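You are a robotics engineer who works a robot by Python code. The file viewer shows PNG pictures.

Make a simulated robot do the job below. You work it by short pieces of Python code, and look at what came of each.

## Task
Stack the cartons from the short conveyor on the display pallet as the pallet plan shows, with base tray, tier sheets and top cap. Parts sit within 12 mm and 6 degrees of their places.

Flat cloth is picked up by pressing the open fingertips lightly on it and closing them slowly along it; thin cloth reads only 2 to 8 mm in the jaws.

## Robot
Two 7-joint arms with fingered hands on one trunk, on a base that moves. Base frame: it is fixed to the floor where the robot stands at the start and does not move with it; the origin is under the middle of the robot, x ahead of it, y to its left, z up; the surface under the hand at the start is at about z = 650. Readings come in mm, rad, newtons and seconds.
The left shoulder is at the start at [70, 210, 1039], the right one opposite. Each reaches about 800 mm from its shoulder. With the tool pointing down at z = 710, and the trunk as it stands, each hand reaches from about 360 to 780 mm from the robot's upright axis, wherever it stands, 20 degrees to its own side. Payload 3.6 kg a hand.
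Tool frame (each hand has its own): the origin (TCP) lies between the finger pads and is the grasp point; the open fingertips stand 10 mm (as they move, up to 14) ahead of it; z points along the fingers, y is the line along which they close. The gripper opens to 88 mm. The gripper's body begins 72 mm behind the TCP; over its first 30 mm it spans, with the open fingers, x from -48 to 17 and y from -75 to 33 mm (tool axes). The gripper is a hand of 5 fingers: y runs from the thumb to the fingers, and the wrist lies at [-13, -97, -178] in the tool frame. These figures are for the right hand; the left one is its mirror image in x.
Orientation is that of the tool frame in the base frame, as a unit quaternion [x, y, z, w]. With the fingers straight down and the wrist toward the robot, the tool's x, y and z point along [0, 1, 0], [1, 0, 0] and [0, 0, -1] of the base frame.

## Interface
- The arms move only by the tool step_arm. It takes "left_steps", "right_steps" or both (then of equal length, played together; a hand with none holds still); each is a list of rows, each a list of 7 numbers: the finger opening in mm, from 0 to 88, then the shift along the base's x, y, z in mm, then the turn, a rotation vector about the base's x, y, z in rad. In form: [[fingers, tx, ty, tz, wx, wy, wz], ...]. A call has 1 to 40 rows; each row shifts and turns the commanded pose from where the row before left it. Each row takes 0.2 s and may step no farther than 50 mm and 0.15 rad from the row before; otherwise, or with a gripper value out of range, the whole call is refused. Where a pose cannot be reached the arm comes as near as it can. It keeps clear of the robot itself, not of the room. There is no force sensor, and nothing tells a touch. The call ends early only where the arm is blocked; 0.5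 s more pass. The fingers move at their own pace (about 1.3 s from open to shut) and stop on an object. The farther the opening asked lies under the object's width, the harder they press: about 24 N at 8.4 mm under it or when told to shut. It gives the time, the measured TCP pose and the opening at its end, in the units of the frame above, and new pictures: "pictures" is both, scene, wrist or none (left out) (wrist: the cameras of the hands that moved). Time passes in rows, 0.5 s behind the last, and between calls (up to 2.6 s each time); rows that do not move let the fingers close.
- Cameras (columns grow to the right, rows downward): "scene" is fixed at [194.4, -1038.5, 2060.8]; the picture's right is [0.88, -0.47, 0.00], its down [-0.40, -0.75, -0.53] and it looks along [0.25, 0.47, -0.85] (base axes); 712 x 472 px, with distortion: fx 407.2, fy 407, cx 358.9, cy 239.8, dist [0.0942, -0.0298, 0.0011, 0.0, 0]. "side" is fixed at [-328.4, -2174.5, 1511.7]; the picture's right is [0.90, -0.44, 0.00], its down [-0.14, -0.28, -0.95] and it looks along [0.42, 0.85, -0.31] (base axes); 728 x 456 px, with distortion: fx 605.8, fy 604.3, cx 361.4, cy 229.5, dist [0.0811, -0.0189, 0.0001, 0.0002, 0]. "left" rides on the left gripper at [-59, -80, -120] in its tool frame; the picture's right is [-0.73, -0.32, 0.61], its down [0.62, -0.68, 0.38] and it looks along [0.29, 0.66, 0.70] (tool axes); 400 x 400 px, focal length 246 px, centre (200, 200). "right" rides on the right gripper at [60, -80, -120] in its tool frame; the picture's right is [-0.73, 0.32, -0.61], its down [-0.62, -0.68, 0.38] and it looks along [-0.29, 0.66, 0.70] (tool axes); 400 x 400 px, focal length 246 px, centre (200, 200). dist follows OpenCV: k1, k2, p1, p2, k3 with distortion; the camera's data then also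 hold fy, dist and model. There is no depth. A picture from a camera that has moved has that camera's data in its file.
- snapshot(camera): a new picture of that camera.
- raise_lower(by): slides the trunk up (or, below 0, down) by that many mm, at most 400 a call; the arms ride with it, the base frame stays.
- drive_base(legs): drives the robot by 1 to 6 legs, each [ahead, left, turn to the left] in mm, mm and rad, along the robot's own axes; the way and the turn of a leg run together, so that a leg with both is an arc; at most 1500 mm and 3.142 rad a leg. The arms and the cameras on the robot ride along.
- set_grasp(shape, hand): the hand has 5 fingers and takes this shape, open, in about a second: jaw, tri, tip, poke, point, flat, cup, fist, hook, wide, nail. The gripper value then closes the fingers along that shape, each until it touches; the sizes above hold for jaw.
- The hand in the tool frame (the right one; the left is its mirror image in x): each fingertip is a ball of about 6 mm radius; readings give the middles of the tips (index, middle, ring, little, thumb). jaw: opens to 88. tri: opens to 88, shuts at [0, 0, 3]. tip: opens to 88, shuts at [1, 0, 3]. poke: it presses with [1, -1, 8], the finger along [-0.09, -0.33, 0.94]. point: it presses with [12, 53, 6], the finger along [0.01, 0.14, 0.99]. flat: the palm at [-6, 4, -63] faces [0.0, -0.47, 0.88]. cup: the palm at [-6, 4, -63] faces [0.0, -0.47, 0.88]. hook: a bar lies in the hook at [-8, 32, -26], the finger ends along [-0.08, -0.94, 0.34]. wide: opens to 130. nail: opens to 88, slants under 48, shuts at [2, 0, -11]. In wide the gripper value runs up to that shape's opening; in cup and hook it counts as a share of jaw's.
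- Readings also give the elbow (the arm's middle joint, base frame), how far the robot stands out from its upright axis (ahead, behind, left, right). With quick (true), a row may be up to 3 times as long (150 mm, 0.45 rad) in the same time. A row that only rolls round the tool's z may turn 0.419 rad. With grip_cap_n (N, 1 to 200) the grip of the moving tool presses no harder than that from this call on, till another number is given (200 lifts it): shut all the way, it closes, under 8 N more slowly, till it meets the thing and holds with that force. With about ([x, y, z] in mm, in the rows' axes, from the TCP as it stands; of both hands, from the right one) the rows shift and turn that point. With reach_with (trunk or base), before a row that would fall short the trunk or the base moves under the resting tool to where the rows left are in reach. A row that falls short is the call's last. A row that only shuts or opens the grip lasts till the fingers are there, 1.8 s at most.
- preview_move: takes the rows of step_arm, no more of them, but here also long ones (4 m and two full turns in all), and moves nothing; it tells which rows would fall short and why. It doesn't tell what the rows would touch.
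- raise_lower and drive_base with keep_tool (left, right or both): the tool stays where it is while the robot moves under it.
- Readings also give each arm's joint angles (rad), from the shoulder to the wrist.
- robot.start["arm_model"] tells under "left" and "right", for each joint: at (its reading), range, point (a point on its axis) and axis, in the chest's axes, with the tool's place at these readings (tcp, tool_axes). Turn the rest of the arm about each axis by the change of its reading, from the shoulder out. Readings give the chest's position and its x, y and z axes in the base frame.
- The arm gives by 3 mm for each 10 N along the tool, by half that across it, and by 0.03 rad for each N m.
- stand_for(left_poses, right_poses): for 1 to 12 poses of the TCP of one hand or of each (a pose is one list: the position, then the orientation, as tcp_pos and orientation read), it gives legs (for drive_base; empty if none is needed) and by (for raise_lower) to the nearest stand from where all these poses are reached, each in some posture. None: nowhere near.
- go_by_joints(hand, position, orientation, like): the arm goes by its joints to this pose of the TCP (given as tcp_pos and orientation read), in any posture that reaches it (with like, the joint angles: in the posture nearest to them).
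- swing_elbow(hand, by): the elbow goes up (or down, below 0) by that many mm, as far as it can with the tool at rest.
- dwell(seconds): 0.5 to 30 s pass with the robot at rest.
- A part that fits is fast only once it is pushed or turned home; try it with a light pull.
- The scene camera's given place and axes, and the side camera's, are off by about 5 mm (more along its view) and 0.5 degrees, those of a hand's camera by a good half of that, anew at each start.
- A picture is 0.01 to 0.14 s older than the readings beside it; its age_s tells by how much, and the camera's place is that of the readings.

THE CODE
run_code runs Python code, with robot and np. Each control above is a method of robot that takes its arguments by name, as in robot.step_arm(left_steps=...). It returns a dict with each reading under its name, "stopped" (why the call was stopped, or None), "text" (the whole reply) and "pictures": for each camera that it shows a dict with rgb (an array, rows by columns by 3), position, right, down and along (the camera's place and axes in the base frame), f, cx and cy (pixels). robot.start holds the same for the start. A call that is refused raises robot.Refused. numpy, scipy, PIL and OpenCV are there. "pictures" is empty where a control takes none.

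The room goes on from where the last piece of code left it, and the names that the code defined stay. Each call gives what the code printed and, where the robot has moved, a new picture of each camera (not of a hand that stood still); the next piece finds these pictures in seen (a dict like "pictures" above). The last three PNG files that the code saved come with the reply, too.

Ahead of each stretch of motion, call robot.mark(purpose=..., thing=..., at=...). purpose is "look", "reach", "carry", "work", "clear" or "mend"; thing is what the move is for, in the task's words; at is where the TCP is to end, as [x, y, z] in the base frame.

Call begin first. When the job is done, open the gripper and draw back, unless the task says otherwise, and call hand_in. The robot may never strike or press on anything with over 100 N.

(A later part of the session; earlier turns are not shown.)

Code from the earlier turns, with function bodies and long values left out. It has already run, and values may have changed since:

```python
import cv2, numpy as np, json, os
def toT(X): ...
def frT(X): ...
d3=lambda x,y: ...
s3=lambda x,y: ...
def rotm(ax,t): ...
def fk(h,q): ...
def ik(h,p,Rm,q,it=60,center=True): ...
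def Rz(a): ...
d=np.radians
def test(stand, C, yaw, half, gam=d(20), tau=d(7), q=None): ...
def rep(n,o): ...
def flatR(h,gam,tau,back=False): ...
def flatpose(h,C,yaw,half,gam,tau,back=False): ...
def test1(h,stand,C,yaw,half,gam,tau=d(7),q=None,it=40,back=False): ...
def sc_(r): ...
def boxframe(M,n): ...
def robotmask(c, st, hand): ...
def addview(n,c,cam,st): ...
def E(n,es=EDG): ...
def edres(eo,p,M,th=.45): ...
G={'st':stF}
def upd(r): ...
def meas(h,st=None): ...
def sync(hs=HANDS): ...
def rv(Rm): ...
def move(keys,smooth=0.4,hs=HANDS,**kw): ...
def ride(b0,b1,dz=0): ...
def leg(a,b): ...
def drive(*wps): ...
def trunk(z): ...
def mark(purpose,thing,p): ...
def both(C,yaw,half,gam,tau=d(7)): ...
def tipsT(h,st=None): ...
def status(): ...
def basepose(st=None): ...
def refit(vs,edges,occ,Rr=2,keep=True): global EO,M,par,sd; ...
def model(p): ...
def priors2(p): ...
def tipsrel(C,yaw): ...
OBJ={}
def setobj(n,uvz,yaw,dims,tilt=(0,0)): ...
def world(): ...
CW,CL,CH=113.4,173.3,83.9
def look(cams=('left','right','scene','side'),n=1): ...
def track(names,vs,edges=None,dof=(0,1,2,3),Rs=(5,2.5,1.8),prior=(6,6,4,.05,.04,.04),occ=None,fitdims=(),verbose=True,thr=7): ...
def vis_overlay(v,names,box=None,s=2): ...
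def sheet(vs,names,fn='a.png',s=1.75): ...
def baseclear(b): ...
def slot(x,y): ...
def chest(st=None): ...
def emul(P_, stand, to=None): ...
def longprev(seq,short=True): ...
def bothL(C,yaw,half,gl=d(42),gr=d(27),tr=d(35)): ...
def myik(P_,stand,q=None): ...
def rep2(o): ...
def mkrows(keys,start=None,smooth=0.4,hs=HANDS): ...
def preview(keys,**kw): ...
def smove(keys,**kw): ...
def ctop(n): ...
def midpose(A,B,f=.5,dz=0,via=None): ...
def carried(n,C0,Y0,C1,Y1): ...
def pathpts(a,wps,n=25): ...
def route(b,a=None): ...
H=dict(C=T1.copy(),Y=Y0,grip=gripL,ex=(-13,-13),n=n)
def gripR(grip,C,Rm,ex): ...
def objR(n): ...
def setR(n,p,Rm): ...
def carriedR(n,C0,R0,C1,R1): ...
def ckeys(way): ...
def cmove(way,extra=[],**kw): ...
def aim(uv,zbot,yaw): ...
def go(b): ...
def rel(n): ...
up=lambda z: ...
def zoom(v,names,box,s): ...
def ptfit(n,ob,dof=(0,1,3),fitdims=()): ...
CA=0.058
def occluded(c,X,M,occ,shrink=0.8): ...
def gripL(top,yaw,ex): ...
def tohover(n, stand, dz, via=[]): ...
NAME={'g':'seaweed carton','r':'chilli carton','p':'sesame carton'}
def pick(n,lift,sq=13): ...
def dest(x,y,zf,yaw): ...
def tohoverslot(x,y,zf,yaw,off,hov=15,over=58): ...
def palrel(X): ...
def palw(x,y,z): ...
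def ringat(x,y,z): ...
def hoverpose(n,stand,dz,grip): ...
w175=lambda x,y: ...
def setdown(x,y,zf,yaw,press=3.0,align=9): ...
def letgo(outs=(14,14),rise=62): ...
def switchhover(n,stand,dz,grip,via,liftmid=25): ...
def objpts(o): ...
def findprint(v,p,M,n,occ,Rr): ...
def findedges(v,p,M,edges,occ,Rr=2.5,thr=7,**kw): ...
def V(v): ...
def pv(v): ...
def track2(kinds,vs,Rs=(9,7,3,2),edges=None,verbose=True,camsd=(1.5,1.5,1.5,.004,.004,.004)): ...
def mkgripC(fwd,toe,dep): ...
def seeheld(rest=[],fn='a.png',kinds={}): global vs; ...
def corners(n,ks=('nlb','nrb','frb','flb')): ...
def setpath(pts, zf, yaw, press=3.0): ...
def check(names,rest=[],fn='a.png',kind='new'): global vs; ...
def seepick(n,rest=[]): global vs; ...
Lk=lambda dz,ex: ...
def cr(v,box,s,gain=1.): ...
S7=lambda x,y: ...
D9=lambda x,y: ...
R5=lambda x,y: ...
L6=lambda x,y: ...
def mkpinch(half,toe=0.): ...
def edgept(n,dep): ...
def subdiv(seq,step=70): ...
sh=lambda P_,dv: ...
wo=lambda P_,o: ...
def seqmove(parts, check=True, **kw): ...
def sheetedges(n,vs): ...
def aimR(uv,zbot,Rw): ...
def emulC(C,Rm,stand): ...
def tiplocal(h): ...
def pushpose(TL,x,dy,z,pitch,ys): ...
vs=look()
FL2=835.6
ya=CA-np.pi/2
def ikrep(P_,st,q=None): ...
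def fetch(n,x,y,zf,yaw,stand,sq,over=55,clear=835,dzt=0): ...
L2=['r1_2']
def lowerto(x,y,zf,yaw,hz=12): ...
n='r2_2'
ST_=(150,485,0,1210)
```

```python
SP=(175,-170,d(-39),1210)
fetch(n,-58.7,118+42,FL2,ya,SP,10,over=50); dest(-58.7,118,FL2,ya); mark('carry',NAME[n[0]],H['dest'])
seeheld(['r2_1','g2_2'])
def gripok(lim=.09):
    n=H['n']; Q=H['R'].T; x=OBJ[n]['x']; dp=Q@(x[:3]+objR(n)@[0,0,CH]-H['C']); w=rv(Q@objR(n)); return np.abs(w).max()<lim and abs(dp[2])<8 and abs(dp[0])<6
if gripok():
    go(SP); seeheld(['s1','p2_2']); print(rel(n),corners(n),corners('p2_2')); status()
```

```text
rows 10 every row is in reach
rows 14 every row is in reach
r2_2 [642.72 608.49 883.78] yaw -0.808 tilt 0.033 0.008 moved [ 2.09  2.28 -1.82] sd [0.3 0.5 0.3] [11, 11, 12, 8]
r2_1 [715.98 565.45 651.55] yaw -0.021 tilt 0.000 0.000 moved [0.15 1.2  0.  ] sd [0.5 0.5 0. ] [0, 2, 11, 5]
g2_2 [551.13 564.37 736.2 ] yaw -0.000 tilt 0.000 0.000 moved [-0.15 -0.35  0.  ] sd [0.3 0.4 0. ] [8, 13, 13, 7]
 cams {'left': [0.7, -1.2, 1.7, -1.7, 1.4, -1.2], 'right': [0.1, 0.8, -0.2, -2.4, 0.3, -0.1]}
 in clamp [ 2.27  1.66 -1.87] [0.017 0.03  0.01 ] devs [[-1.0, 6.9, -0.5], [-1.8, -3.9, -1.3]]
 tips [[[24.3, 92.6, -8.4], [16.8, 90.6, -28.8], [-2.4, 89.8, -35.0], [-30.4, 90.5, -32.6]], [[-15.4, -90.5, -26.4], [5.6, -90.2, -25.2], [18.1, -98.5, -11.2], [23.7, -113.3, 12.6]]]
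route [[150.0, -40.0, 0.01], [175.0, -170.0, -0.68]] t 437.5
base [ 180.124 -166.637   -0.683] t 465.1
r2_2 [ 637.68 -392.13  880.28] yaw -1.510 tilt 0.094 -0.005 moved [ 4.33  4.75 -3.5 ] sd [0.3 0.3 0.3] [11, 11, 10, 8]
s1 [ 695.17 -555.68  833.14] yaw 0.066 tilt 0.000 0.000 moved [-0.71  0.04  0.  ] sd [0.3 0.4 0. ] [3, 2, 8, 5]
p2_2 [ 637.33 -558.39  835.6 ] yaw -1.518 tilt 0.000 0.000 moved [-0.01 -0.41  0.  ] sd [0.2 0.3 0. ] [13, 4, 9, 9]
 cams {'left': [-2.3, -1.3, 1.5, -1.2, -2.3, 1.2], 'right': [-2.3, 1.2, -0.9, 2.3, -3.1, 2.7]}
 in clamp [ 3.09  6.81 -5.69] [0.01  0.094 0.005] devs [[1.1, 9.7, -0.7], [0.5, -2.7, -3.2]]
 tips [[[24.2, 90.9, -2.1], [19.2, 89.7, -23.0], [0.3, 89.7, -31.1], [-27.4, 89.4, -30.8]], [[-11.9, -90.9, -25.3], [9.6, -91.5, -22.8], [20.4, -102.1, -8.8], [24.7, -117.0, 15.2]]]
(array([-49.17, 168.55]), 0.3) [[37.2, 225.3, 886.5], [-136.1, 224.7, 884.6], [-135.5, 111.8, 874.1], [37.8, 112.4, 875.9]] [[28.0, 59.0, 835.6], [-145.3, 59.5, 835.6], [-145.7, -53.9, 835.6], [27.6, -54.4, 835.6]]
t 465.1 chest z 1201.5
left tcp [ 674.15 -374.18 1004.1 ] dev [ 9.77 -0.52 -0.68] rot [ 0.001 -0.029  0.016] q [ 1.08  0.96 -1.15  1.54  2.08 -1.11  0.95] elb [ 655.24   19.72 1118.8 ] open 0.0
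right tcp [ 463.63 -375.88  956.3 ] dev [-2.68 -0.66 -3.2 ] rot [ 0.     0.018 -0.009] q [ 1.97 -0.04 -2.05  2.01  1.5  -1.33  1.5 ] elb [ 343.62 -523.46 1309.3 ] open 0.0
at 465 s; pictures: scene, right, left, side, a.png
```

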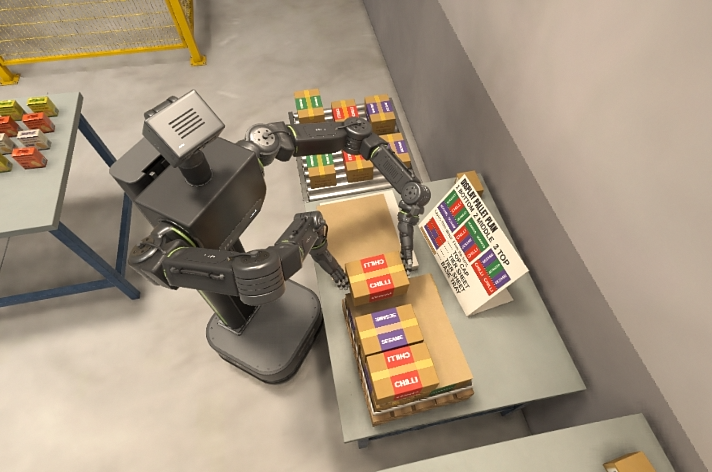

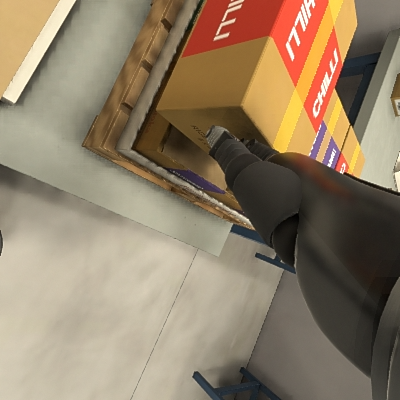

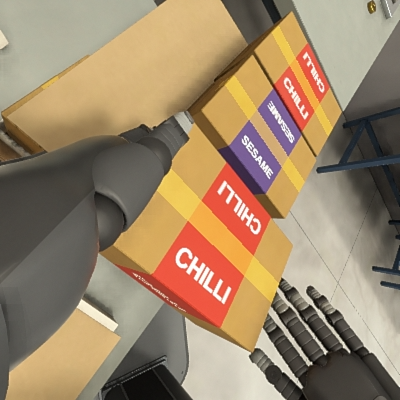

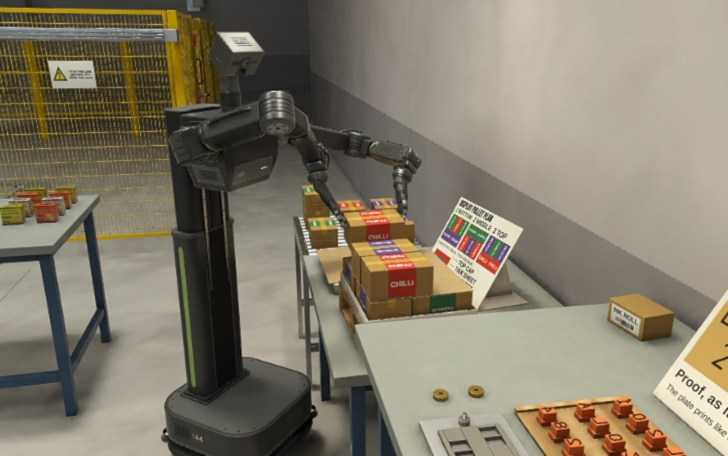

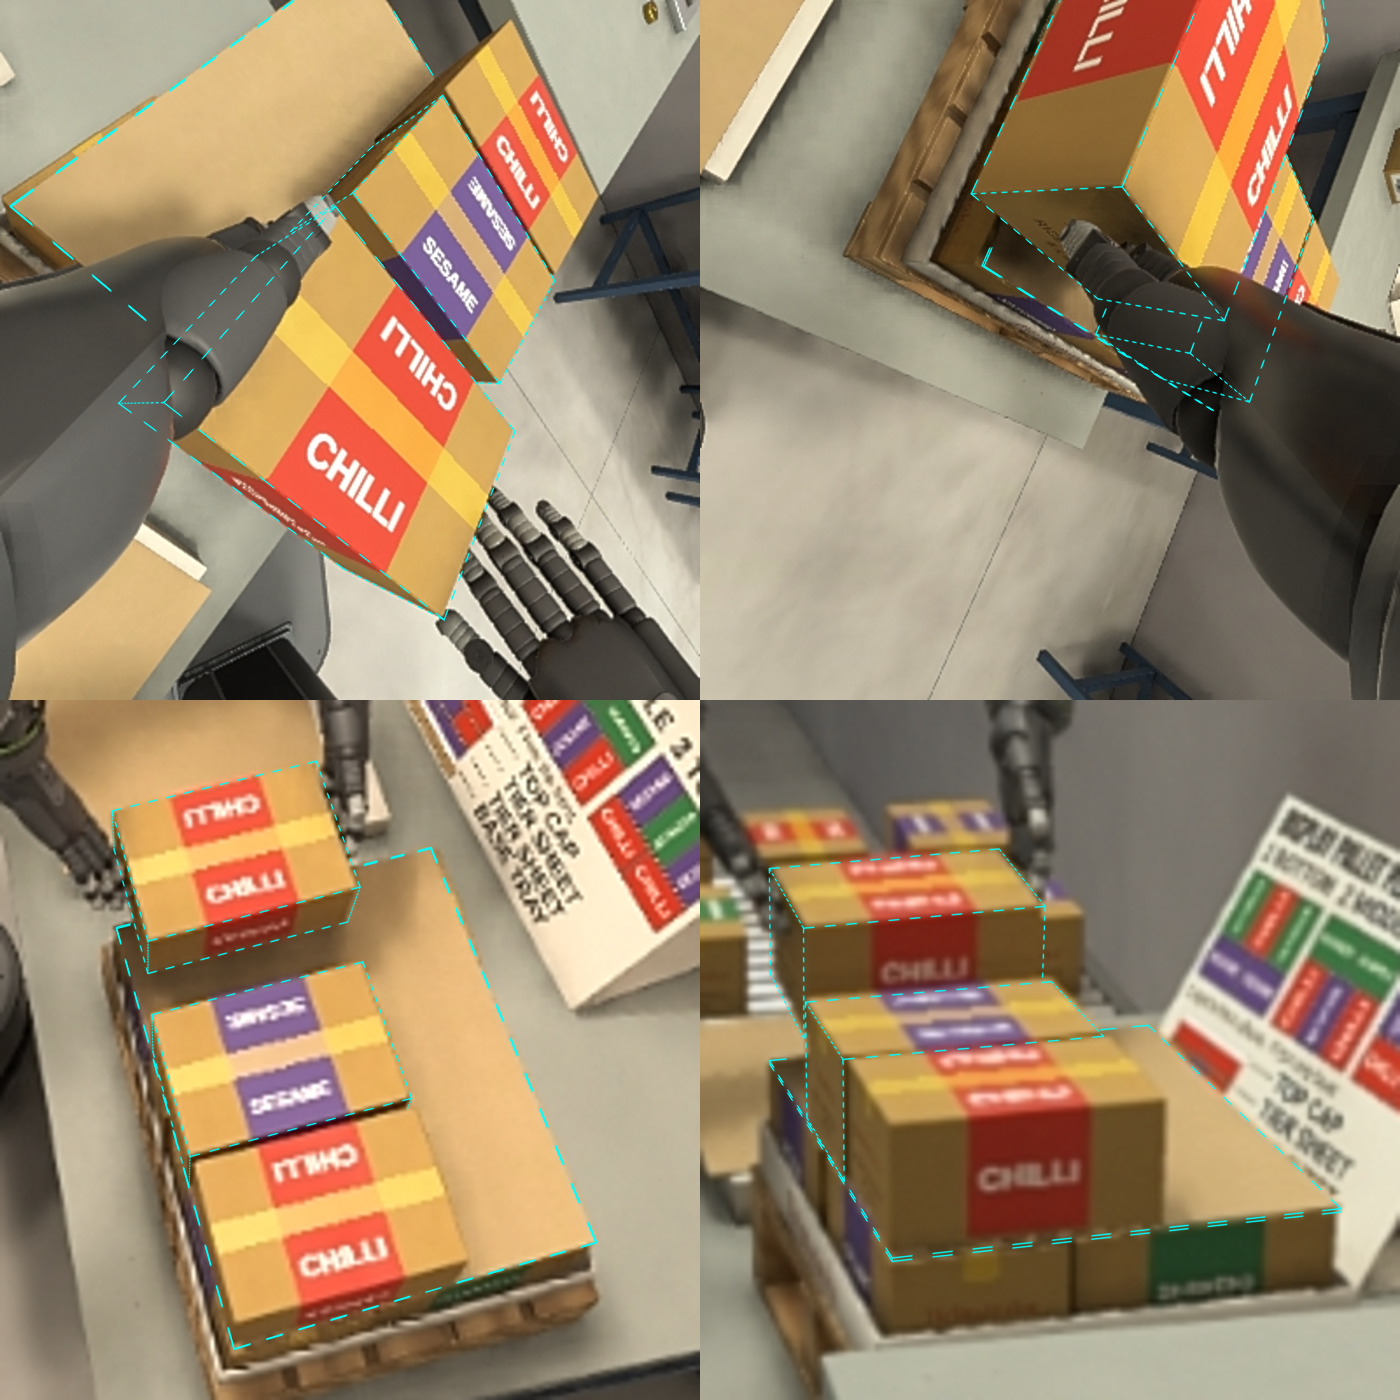

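```python
lowerto(-59,124,FL2,ya-.004); seeheld(['s1','p2_2']); print(rel(n),corners(n),corners(n,('frt','nrt','nlt','flt')),corners('p2_2'))
x_=OBJ[n]['x']
if max(abs(x_[4]),abs(x_[5]))<.025:
    setpath([(-59,116.3,5,30)],FL2,ya-.005); letgo(); check([n],['s1','p2_2','r1_2']); print(corners(n)); L2.append(n)
```

```text
rows 6 every row is in reach
r2_2 [ 626.73 -434.34  847.16] yaw -1.525 tilt 0.001 -0.006 moved [-2.69  2.09 -0.44] sd [0.4 0.4 0.3] [11, 12, 7, 4]
s1 [ 695.28 -555.29  833.14] yaw 0.062 tilt 0.000 0.000 moved [0.11 0.39 0.  ] sd [0.3 0.4 0. ] [3, 3, 5, 5]
p2_2 [ 637.39 -558.33  835.6 ] yaw -1.517 tilt 0.000 0.000 moved [0.06 0.06 0.  ] sd [0.2 0.3 0. ] [10, 6, 10, 9]
 cams {'left': [-1.8, -0.4, 2.3, -1.3, -1.1, 2.8], 'right': [-2.2, -0.3, 0.1, 4.2, -4.7, -0.1]}
 in clamp [ 0.88  3.71 -5.96] [ 0.016  0.094 -0.003] devs [[-0.0, 7.3, -0.2], [-2.0, -5.2, -0.0]]
 tips [[[24.7, 92.7, -1.6], [18.8, 88.8, -21.6], [1.6, 88.3, -31.0], [-27.8, 88.4, -30.0]], [[-12.8, -94.2, -22.0], [9.2, -94.4, -20.1], [20.3, -101.1, -5.3], [24.8, -115.7, 18.9]]]
(array([-62.48, 127.02]), -0.6) [[24.7, 182.8, 847.7], [-148.5, 184.6, 846.7], [-149.7, 71.2, 846.6], [23.6, 69.5, 847.7]] [[-150.2, 71.2, 930.5], [-149.1, 184.5, 930.6], [24.2, 182.8, 931.6], [23.1, 69.4, 931.6]] [[28.0, 59.1, 835.6], [-145.3, 59.6, 835.6], [-145.6, -53.8, 835.6], [27.7, -54.3, 835.6]]
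rows 6 every row is in reach
rows 12 every row is in reach
r2_2 [ 632.25 -443.83  835.6 ] yaw -1.530 tilt 0.000 0.000 moved [2.4  0.29 0.  ] sd [0.2 0.3 0. ] [10, 13, 11, 8]
s1 [ 695.89 -553.87  833.14] yaw 0.057 tilt 0.000 0.000 moved [0.61 1.42 0.  ] sd [0.3 0.4 0. ] [5, 4, 4, 5]
p2_2 [ 638.15 -559.29  835.6 ] yaw -1.517 tilt 0.000 0.000 moved [ 0.76 -0.96  0.  ] sd [0.2 0.3 0. ] [7, 9, 9, 7]
r1_2 [ 645.85 -677.31  835.6 ] yaw -1.524 tilt 0.000 0.000 moved [ 0.54 -0.44  0.  ] sd [0.2 0.4 0. ] [10, 5, 7, 12]
 cams {'left': [-2.2, 0.5, 3.7, -3.2, -0.7, -1.3], 'right': [-2.5, -2.7, 2.2, -0.5, -1.4, 3.7]}
r2_2 (array([-57.49, 117.24]), -0.9)
s1 (array([-0.13,  3.8 ]), 0.1)
p2_2 (array([-58.08,   1.63]), -0.1)
r1_2 (array([ -57.01, -116.65]), -0.5)
[[30.0, 172.6, 835.6], [-143.2, 175.3, 835.6], [-145.0, 61.9, 835.6], [28.3, 59.2, 835.6]]
at 472 s; pictures: scene, right, left, side, a.png
```

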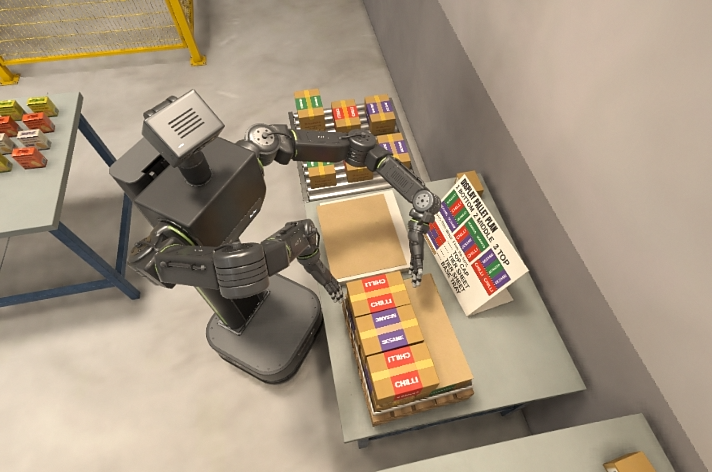

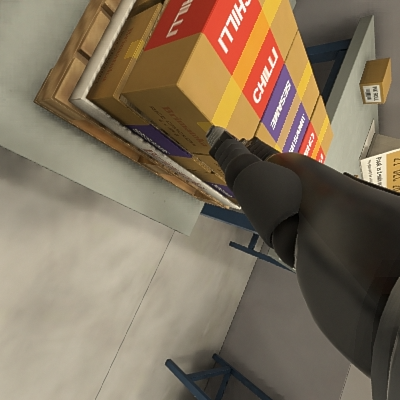

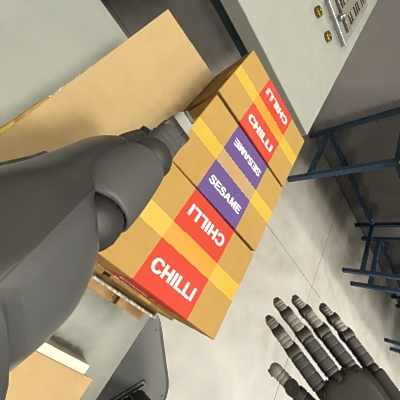

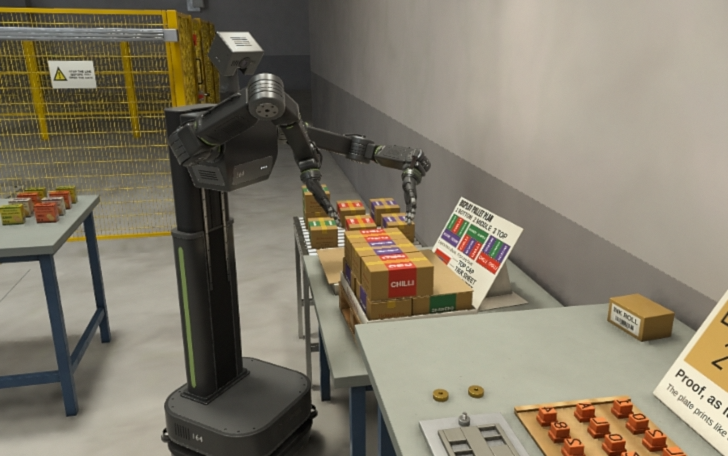

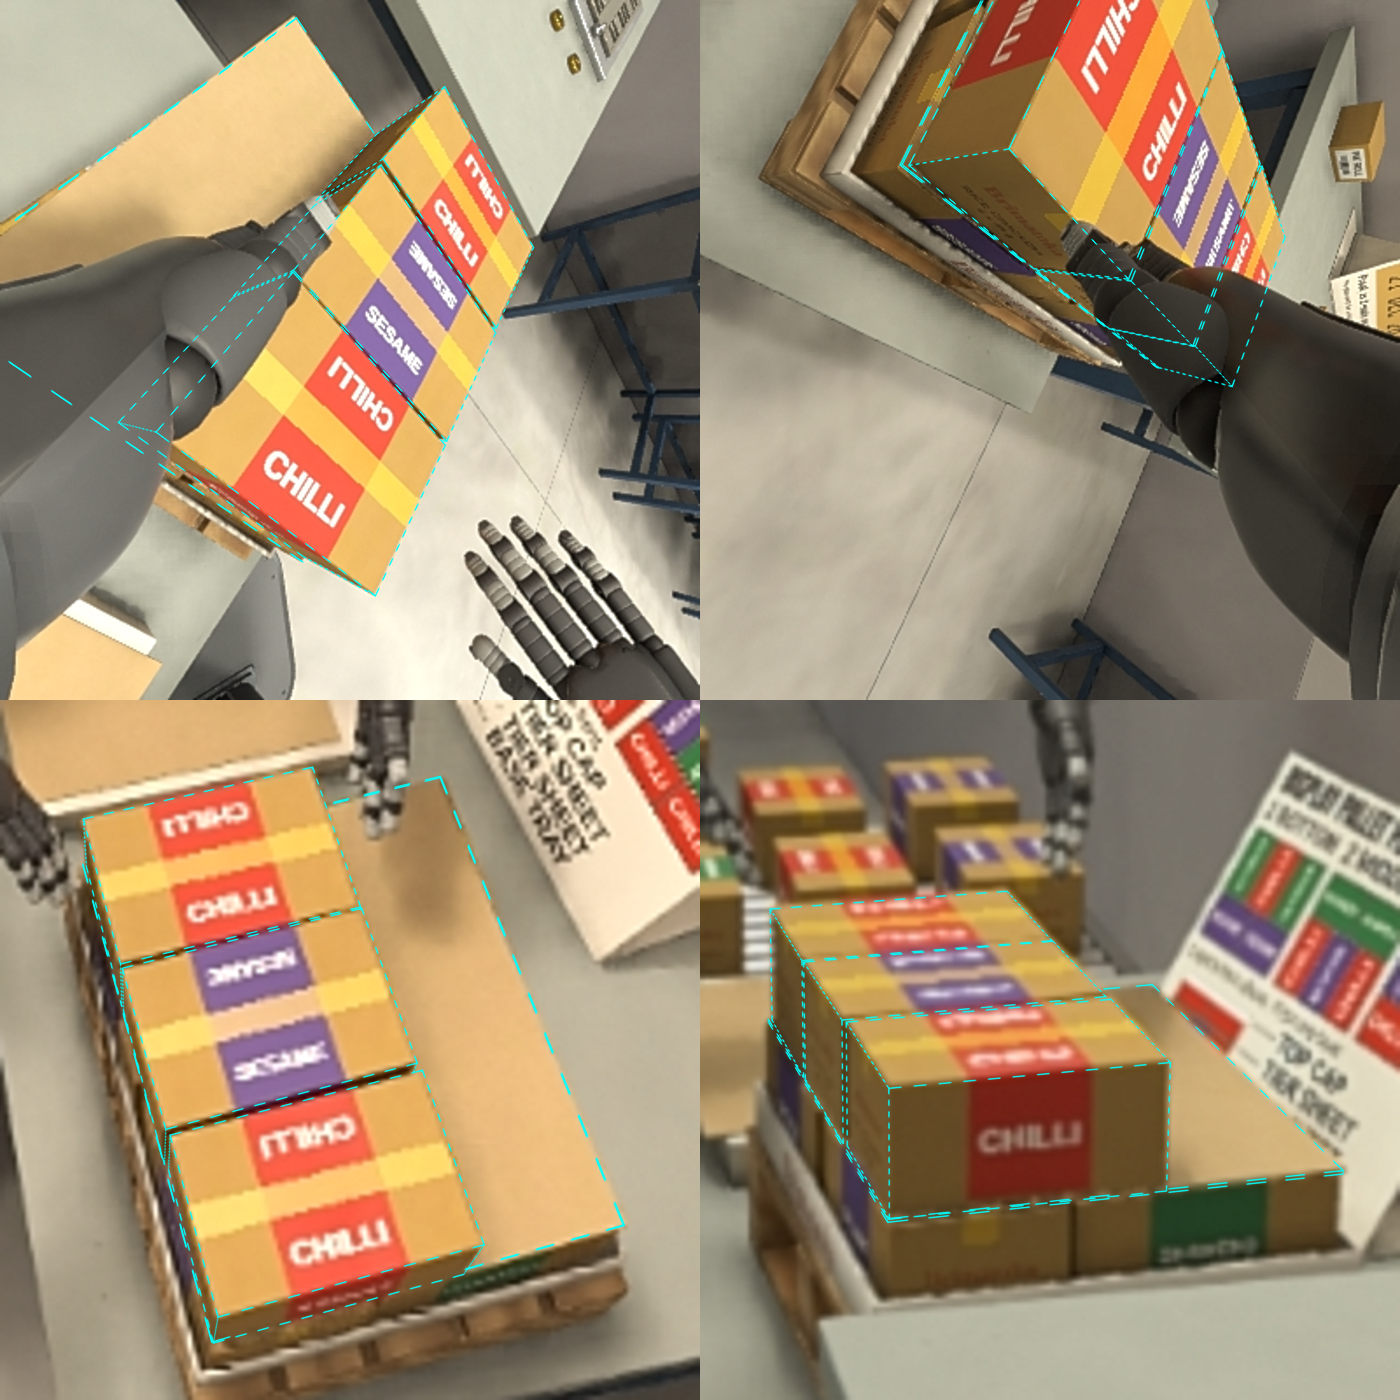

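```python
n='g2_2'; ST_=(55,520,0,G['st']['chest position'][2]); gC=mkgripC(4.5,.025,26)
switchhover(n,ST_,155,gC,-1); go(ST_); seepick(n,['g2_1','g1_1','r2_1']); sheet(vs,[n,'g2_1','g1_1','r2_1']); status()
```

```text
rows 18 every row is in reach
route [[180.0, -160.0, 0.0], [55.0, 520.0, 0.0]] t 476.3
base [ 53.199 513.356   0.018] t 482.4
g2_2 [551.83 565.94 736.11] yaw -0.000 tilt 0.000 0.000 moved [ 0.7   1.57 -0.09] sd [0.2 0.5 0.4] [9, 8, 12, 6]
g2_1 [550.69 559.2  652.61] yaw -0.009 tilt 0.000 0.000 moved [ 0.14 -0.11  0.46] sd [0.3 1.5 0.9] [3, 3, 7, 5]
g1_1 [551.37 301.3  651.4 ] yaw -0.019 tilt 0.000 0.000 moved [ 0.06 -0.14 -0.02] sd [0.3 0.5 0.4] [12, 6, 13, 12]
r2_1 [717.21 567.16 650.63] yaw -0.016 tilt 0.000 0.000 moved [ 1.24  1.72 -0.92] sd [0.3 0.6 0.4] [8, 9, 11, 6]
 cams {'left': [-0.5, 0.8, 0.4, -1.7, -1.9, 0.1], 'right': [0.2, -0.2, 0.2, 0.1, 0.7, 0.1]}
t 482.4 chest z 1200.4
left tcp [ 527.96  631.04 1022.2 ] dev [0.99 0.4  1.81] rot [ 0.001 -0.005  0.   ] q [ 1.06  1.18 -1.29  2.3   0.84 -0.73  2.73] elb [ 238.76  997.32 1137.4 ] open 0.1
right tcp [ 530.14  500.36 1020.8 ] dev [ 0.9  -2.5   0.41] rot [-0.005 -0.001 -0.001] q [ 1.2   0.88 -1.45  2.28  0.63 -0.92  3.02] elb [ 331.06   86.59 1129.2 ] open 80.5
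at 482 s; pictures: scene, right, left, side, a.png
```

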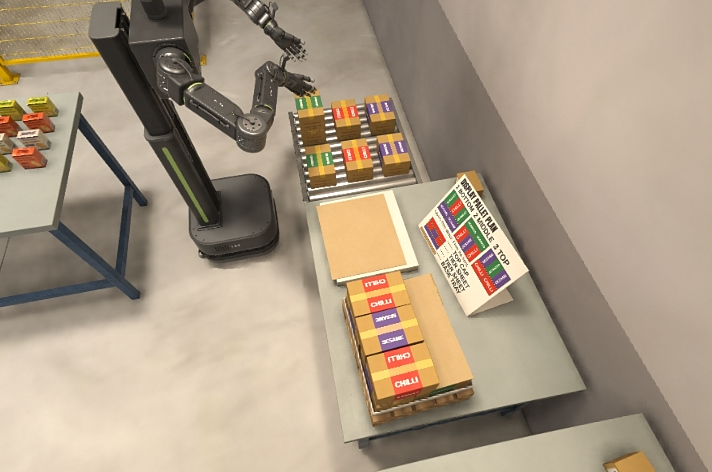

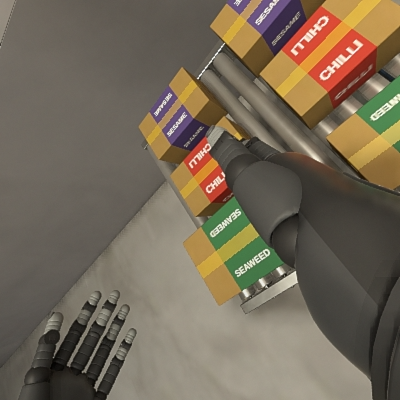

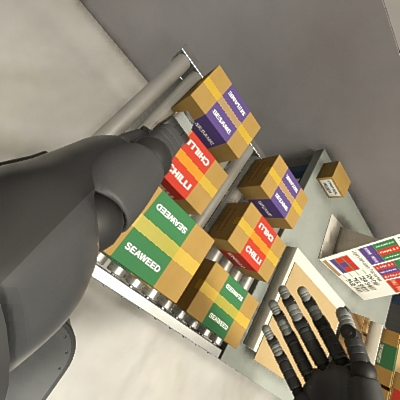

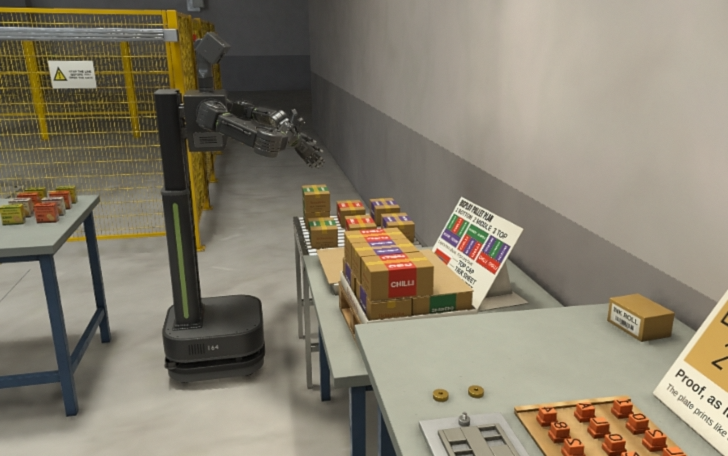

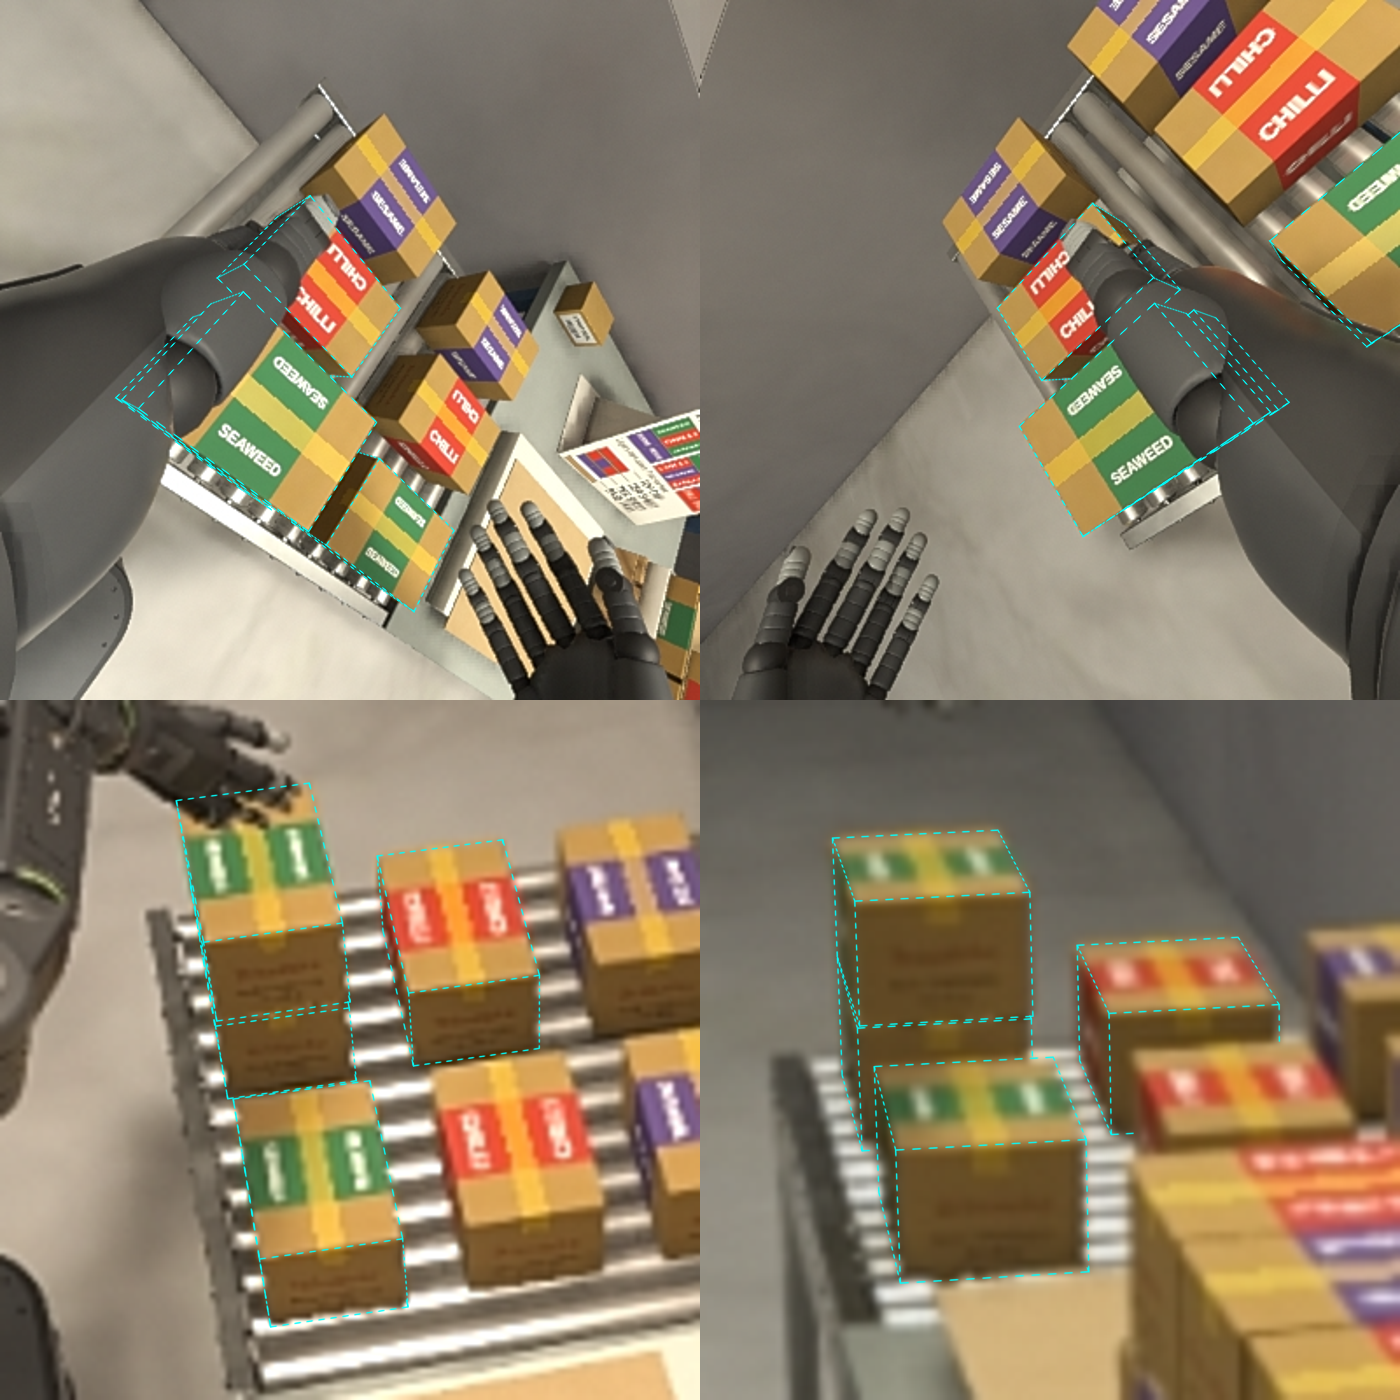

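```python
def trunkH(z):
    dz=z-G['st']['chest position'][2]; trunk(z); H['C']=H['C']+up(dz)
    if H['n']: OBJ[H['n']]['x'][2]+=dz
SP=(195,-515,d(-4),1265); dzt=1265-G['st']['chest position'][2]
fetch(n,100,-88.7,FL2,CA,SP,12,over=112,dzt=dzt,clear=790); dest(90,-88.7,FL2,CA)
trunkH(1265)
seeheld(['g2_1','g1_1']); status(); print(gripok())
```

```text
rows 11 every row is in reach
rows 11 every row is in reach
g2_2 [665.77 435.93 934.6 ] yaw 0.153 tilt -0.011 0.034 moved [-1.51 -5.23 -4.7 ] sd [0.3 0.7 0.6] [10, 10, 7, 7]
g2_1 [551.25 562.81 652.61] yaw -0.016 tilt 0.000 0.000 moved [0.56 3.61 0.  ] sd [0.4 0.6 0. ] [0, 7, 13, 6]
g1_1 [551.54 301.27 651.4 ] yaw -0.019 tilt 0.000 0.000 moved [ 0.18 -0.03  0.  ] sd [0.3 0.5 0. ] [9, 0, 13, 12]
 cams {'left': [-0.7, 1.9, 1.3, 3.2, 2.3, 1.2], 'right': [-0.4, 0.2, 0.6, -1.1, 2.2, -2.8]}
 in clamp [ 0.71 -4.42 -4.76] [-0.006  0.035  0.007] devs [[0.6, 2.6, -2.6], [-0.6, -8.4, -4.1]]
 tips [[[27.9, 95.6, 3.4], [21.3, 92.6, -15.5], [2.6, 91.1, -22.3], [-27.3, 91.2, -19.8]], [[25.2, -89.9, 0.8], [17.7, -88.6, -17.4], [-0.4, -87.4, -25.7], [-28.3, -88.7, -22.9]]]
t 489.5 chest z 1264.7
left tcp [ 641.37  474.27 1065.9 ] dev [ 0.17  2.67 -2.58] rot [0.026 0.017 0.015] q [ 0.88  0.37 -1.    1.79  0.5  -1.16  2.69] elb [ 351.46  819.11 1087.9 ] open 0.1
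right tcp [ 651.64  396.16 1064.4 ] dev [ 0.62 -8.35 -4.08] rot [-0.027 -0.003 -0.015] q [ 0.87  0.85 -0.9   1.72  1.28 -0.85  1.94] elb [ 305.64   93.23 1138.9 ] open 0.0
True
at 489 s; pictures: scene, right, left, side, a.png
```

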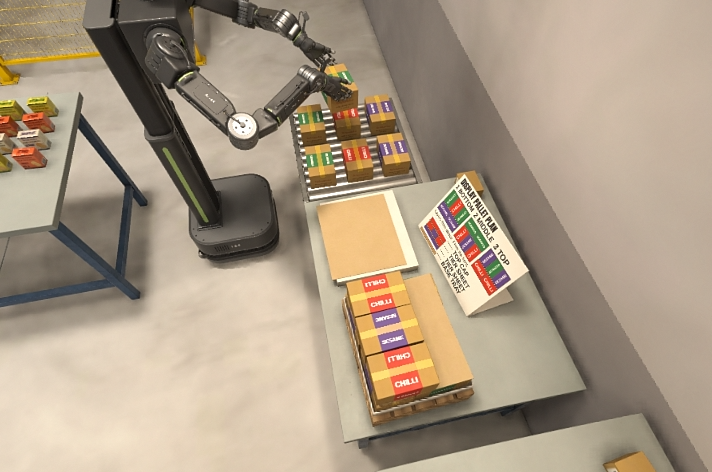

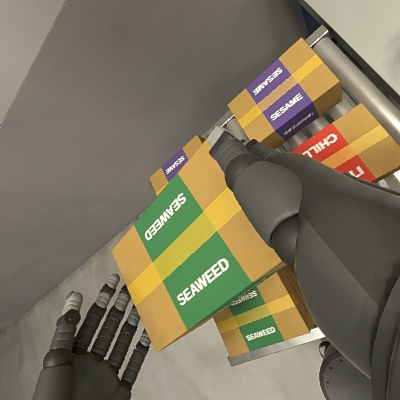

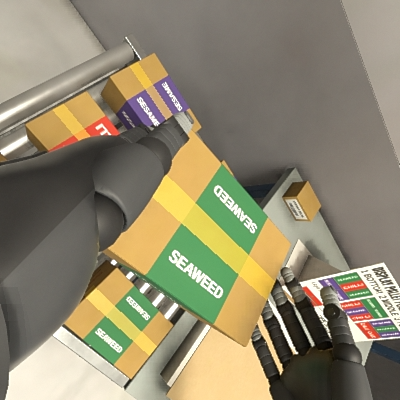

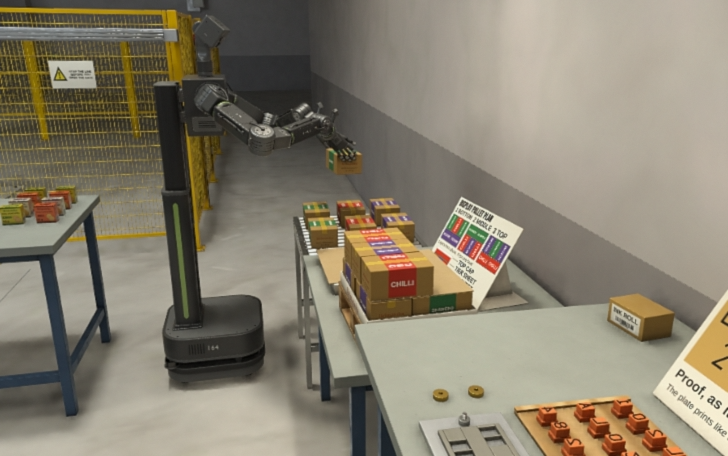

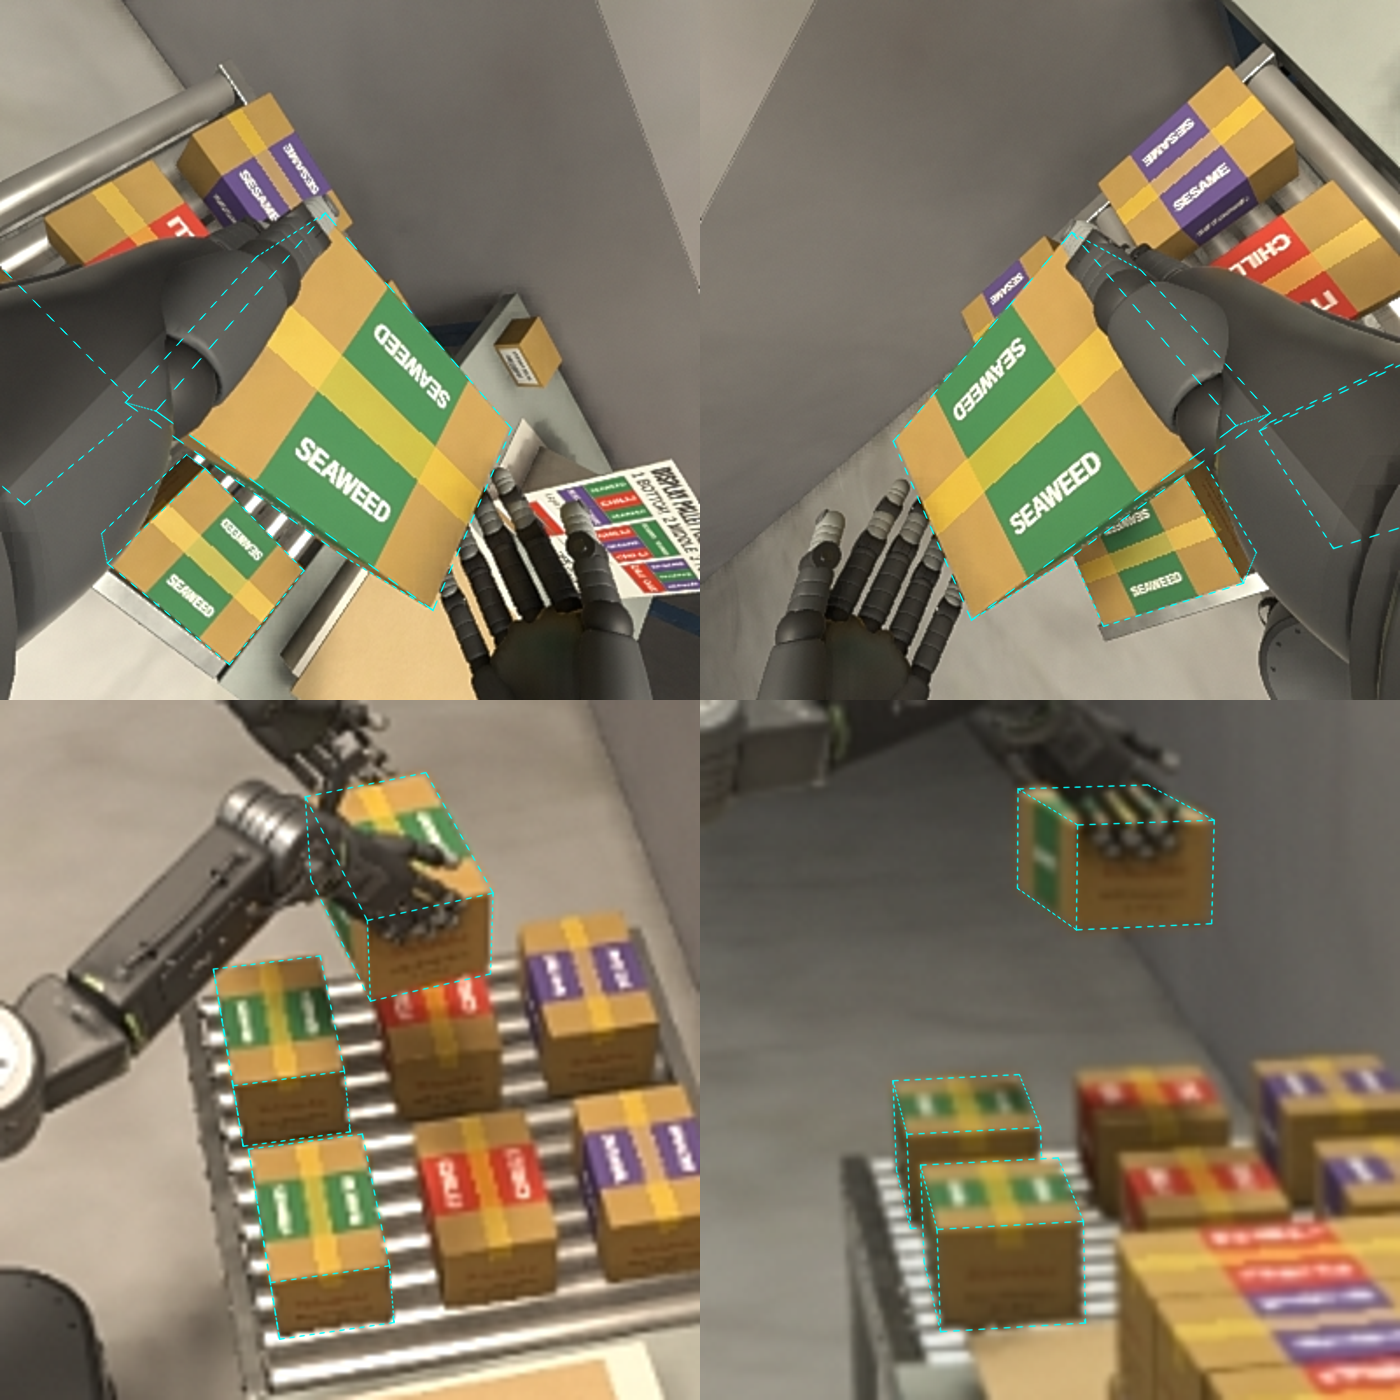

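```python
def govia(wps):
    a=basepose(); print('clear',min(baseclear(p) for p in pathpts(a,wps)),'t',G['st']['time']); b0=basepose(); r=drive(*wps); b1=basepose()
    a=(np.r_[b0[:2],0],Rz(b0[2]),np.r_[b1[:2],0],Rz(b1[2])); Q=Rz(b1[2]-b0[2])
    if H['n']: carriedR(H['n'],*a)
    H['C']=a[2]+Q@(H['C']-a[0]); H['R']=Q@H['R']
    if r['stopped']: raise RuntimeError('drive stopped')
wps=[np.array([185,-170,-.03]),np.array([195,-510,d(-4)])]
cl=min(baseclear(p) for p in pathpts(basepose(),wps)); print(cl)
if cl>35:
    govia(wps); seeheld(['s1','r1_2','p2_2']); print(rel(n),corners(n)); status()
```

```text
60.64811871407562
clear 60.64811871407562 t 489.5
base [ 188.604 -499.958   -0.075] t 523.2
g2_2 [ 794.59 -629.4   932.02] yaw 0.055 tilt -0.003 -0.045 moved [ 5.19  1.27 -2.58] sd [0.4 0.6 0.4] [7, 7, 9, 8]
s1 [ 697.63 -554.06  833.14] yaw 0.048 tilt 0.000 0.000 moved [ 1.74 -0.2   0.  ] sd [0.4 0.9 0. ] [2, 0, 0, 5]
r1_2 [ 645.6  -678.11  835.6 ] yaw -1.523 tilt 0.000 0.000 moved [-0.25 -0.8   0.  ] sd [0.2 0.3 0. ] [9, 5, 8, 13]
p2_2 [ 637.63 -559.37  835.6 ] yaw -1.514 tilt 0.000 0.000 moved [-0.52 -0.08  0.  ] sd [0.2 0.3 0. ] [3, 7, 9, 8]
 cams {'left': [-2.9, 1.3, 1.7, 8.4, 1.7, 1.0], 'right': [-0.4, -0.0, -0.1, 4.0, -0.4, 0.2]}
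 in clamp [-0.77 -3.49 -7.37] [-0.006 -0.045  0.002] devs [[0.2, 2.5, -3.1], [0.2, -8.7, -2.5]]
 tips [[[29.0, 92.3, 4.0], [20.3, 91.8, -15.6], [0.6, 91.2, -19.5], [-27.6, 91.4, -15.6]], [[28.7, -91.2, 4.0], [20.1, -88.0, -14.6], [0.4, -89.0, -20.6], [-27.1, -88.2, -16.7]]]
(array([ 94.19, -77.15]), -0.0) [[37.6, 9.5, 929.0], [37.5, -163.8, 930.0], [150.8, -163.8, 935.1], [150.9, 9.5, 934.1]]
t 523.2 chest z 1265.7
left tcp [ 768.32 -590.38 1065.4 ] dev [ 0.1   2.51 -3.08] rot [0.028 0.006 0.018] q [ 0.88  0.37 -1.    1.79  0.5  -1.16  2.69] elb [ 512.01 -224.85 1087.3 ] open 0.1
right tcp [ 772.48 -669.3  1066.  ] dev [ 0.66 -8.72 -2.48] rot [-0.028 -0.001 -0.014] q [ 0.87  0.85 -0.9   1.72  1.28 -0.85  1.94] elb [ 398.88 -940.63 1138.9 ] open 80.7
at 524 s; pictures: scene, right, left, side, a.png
```

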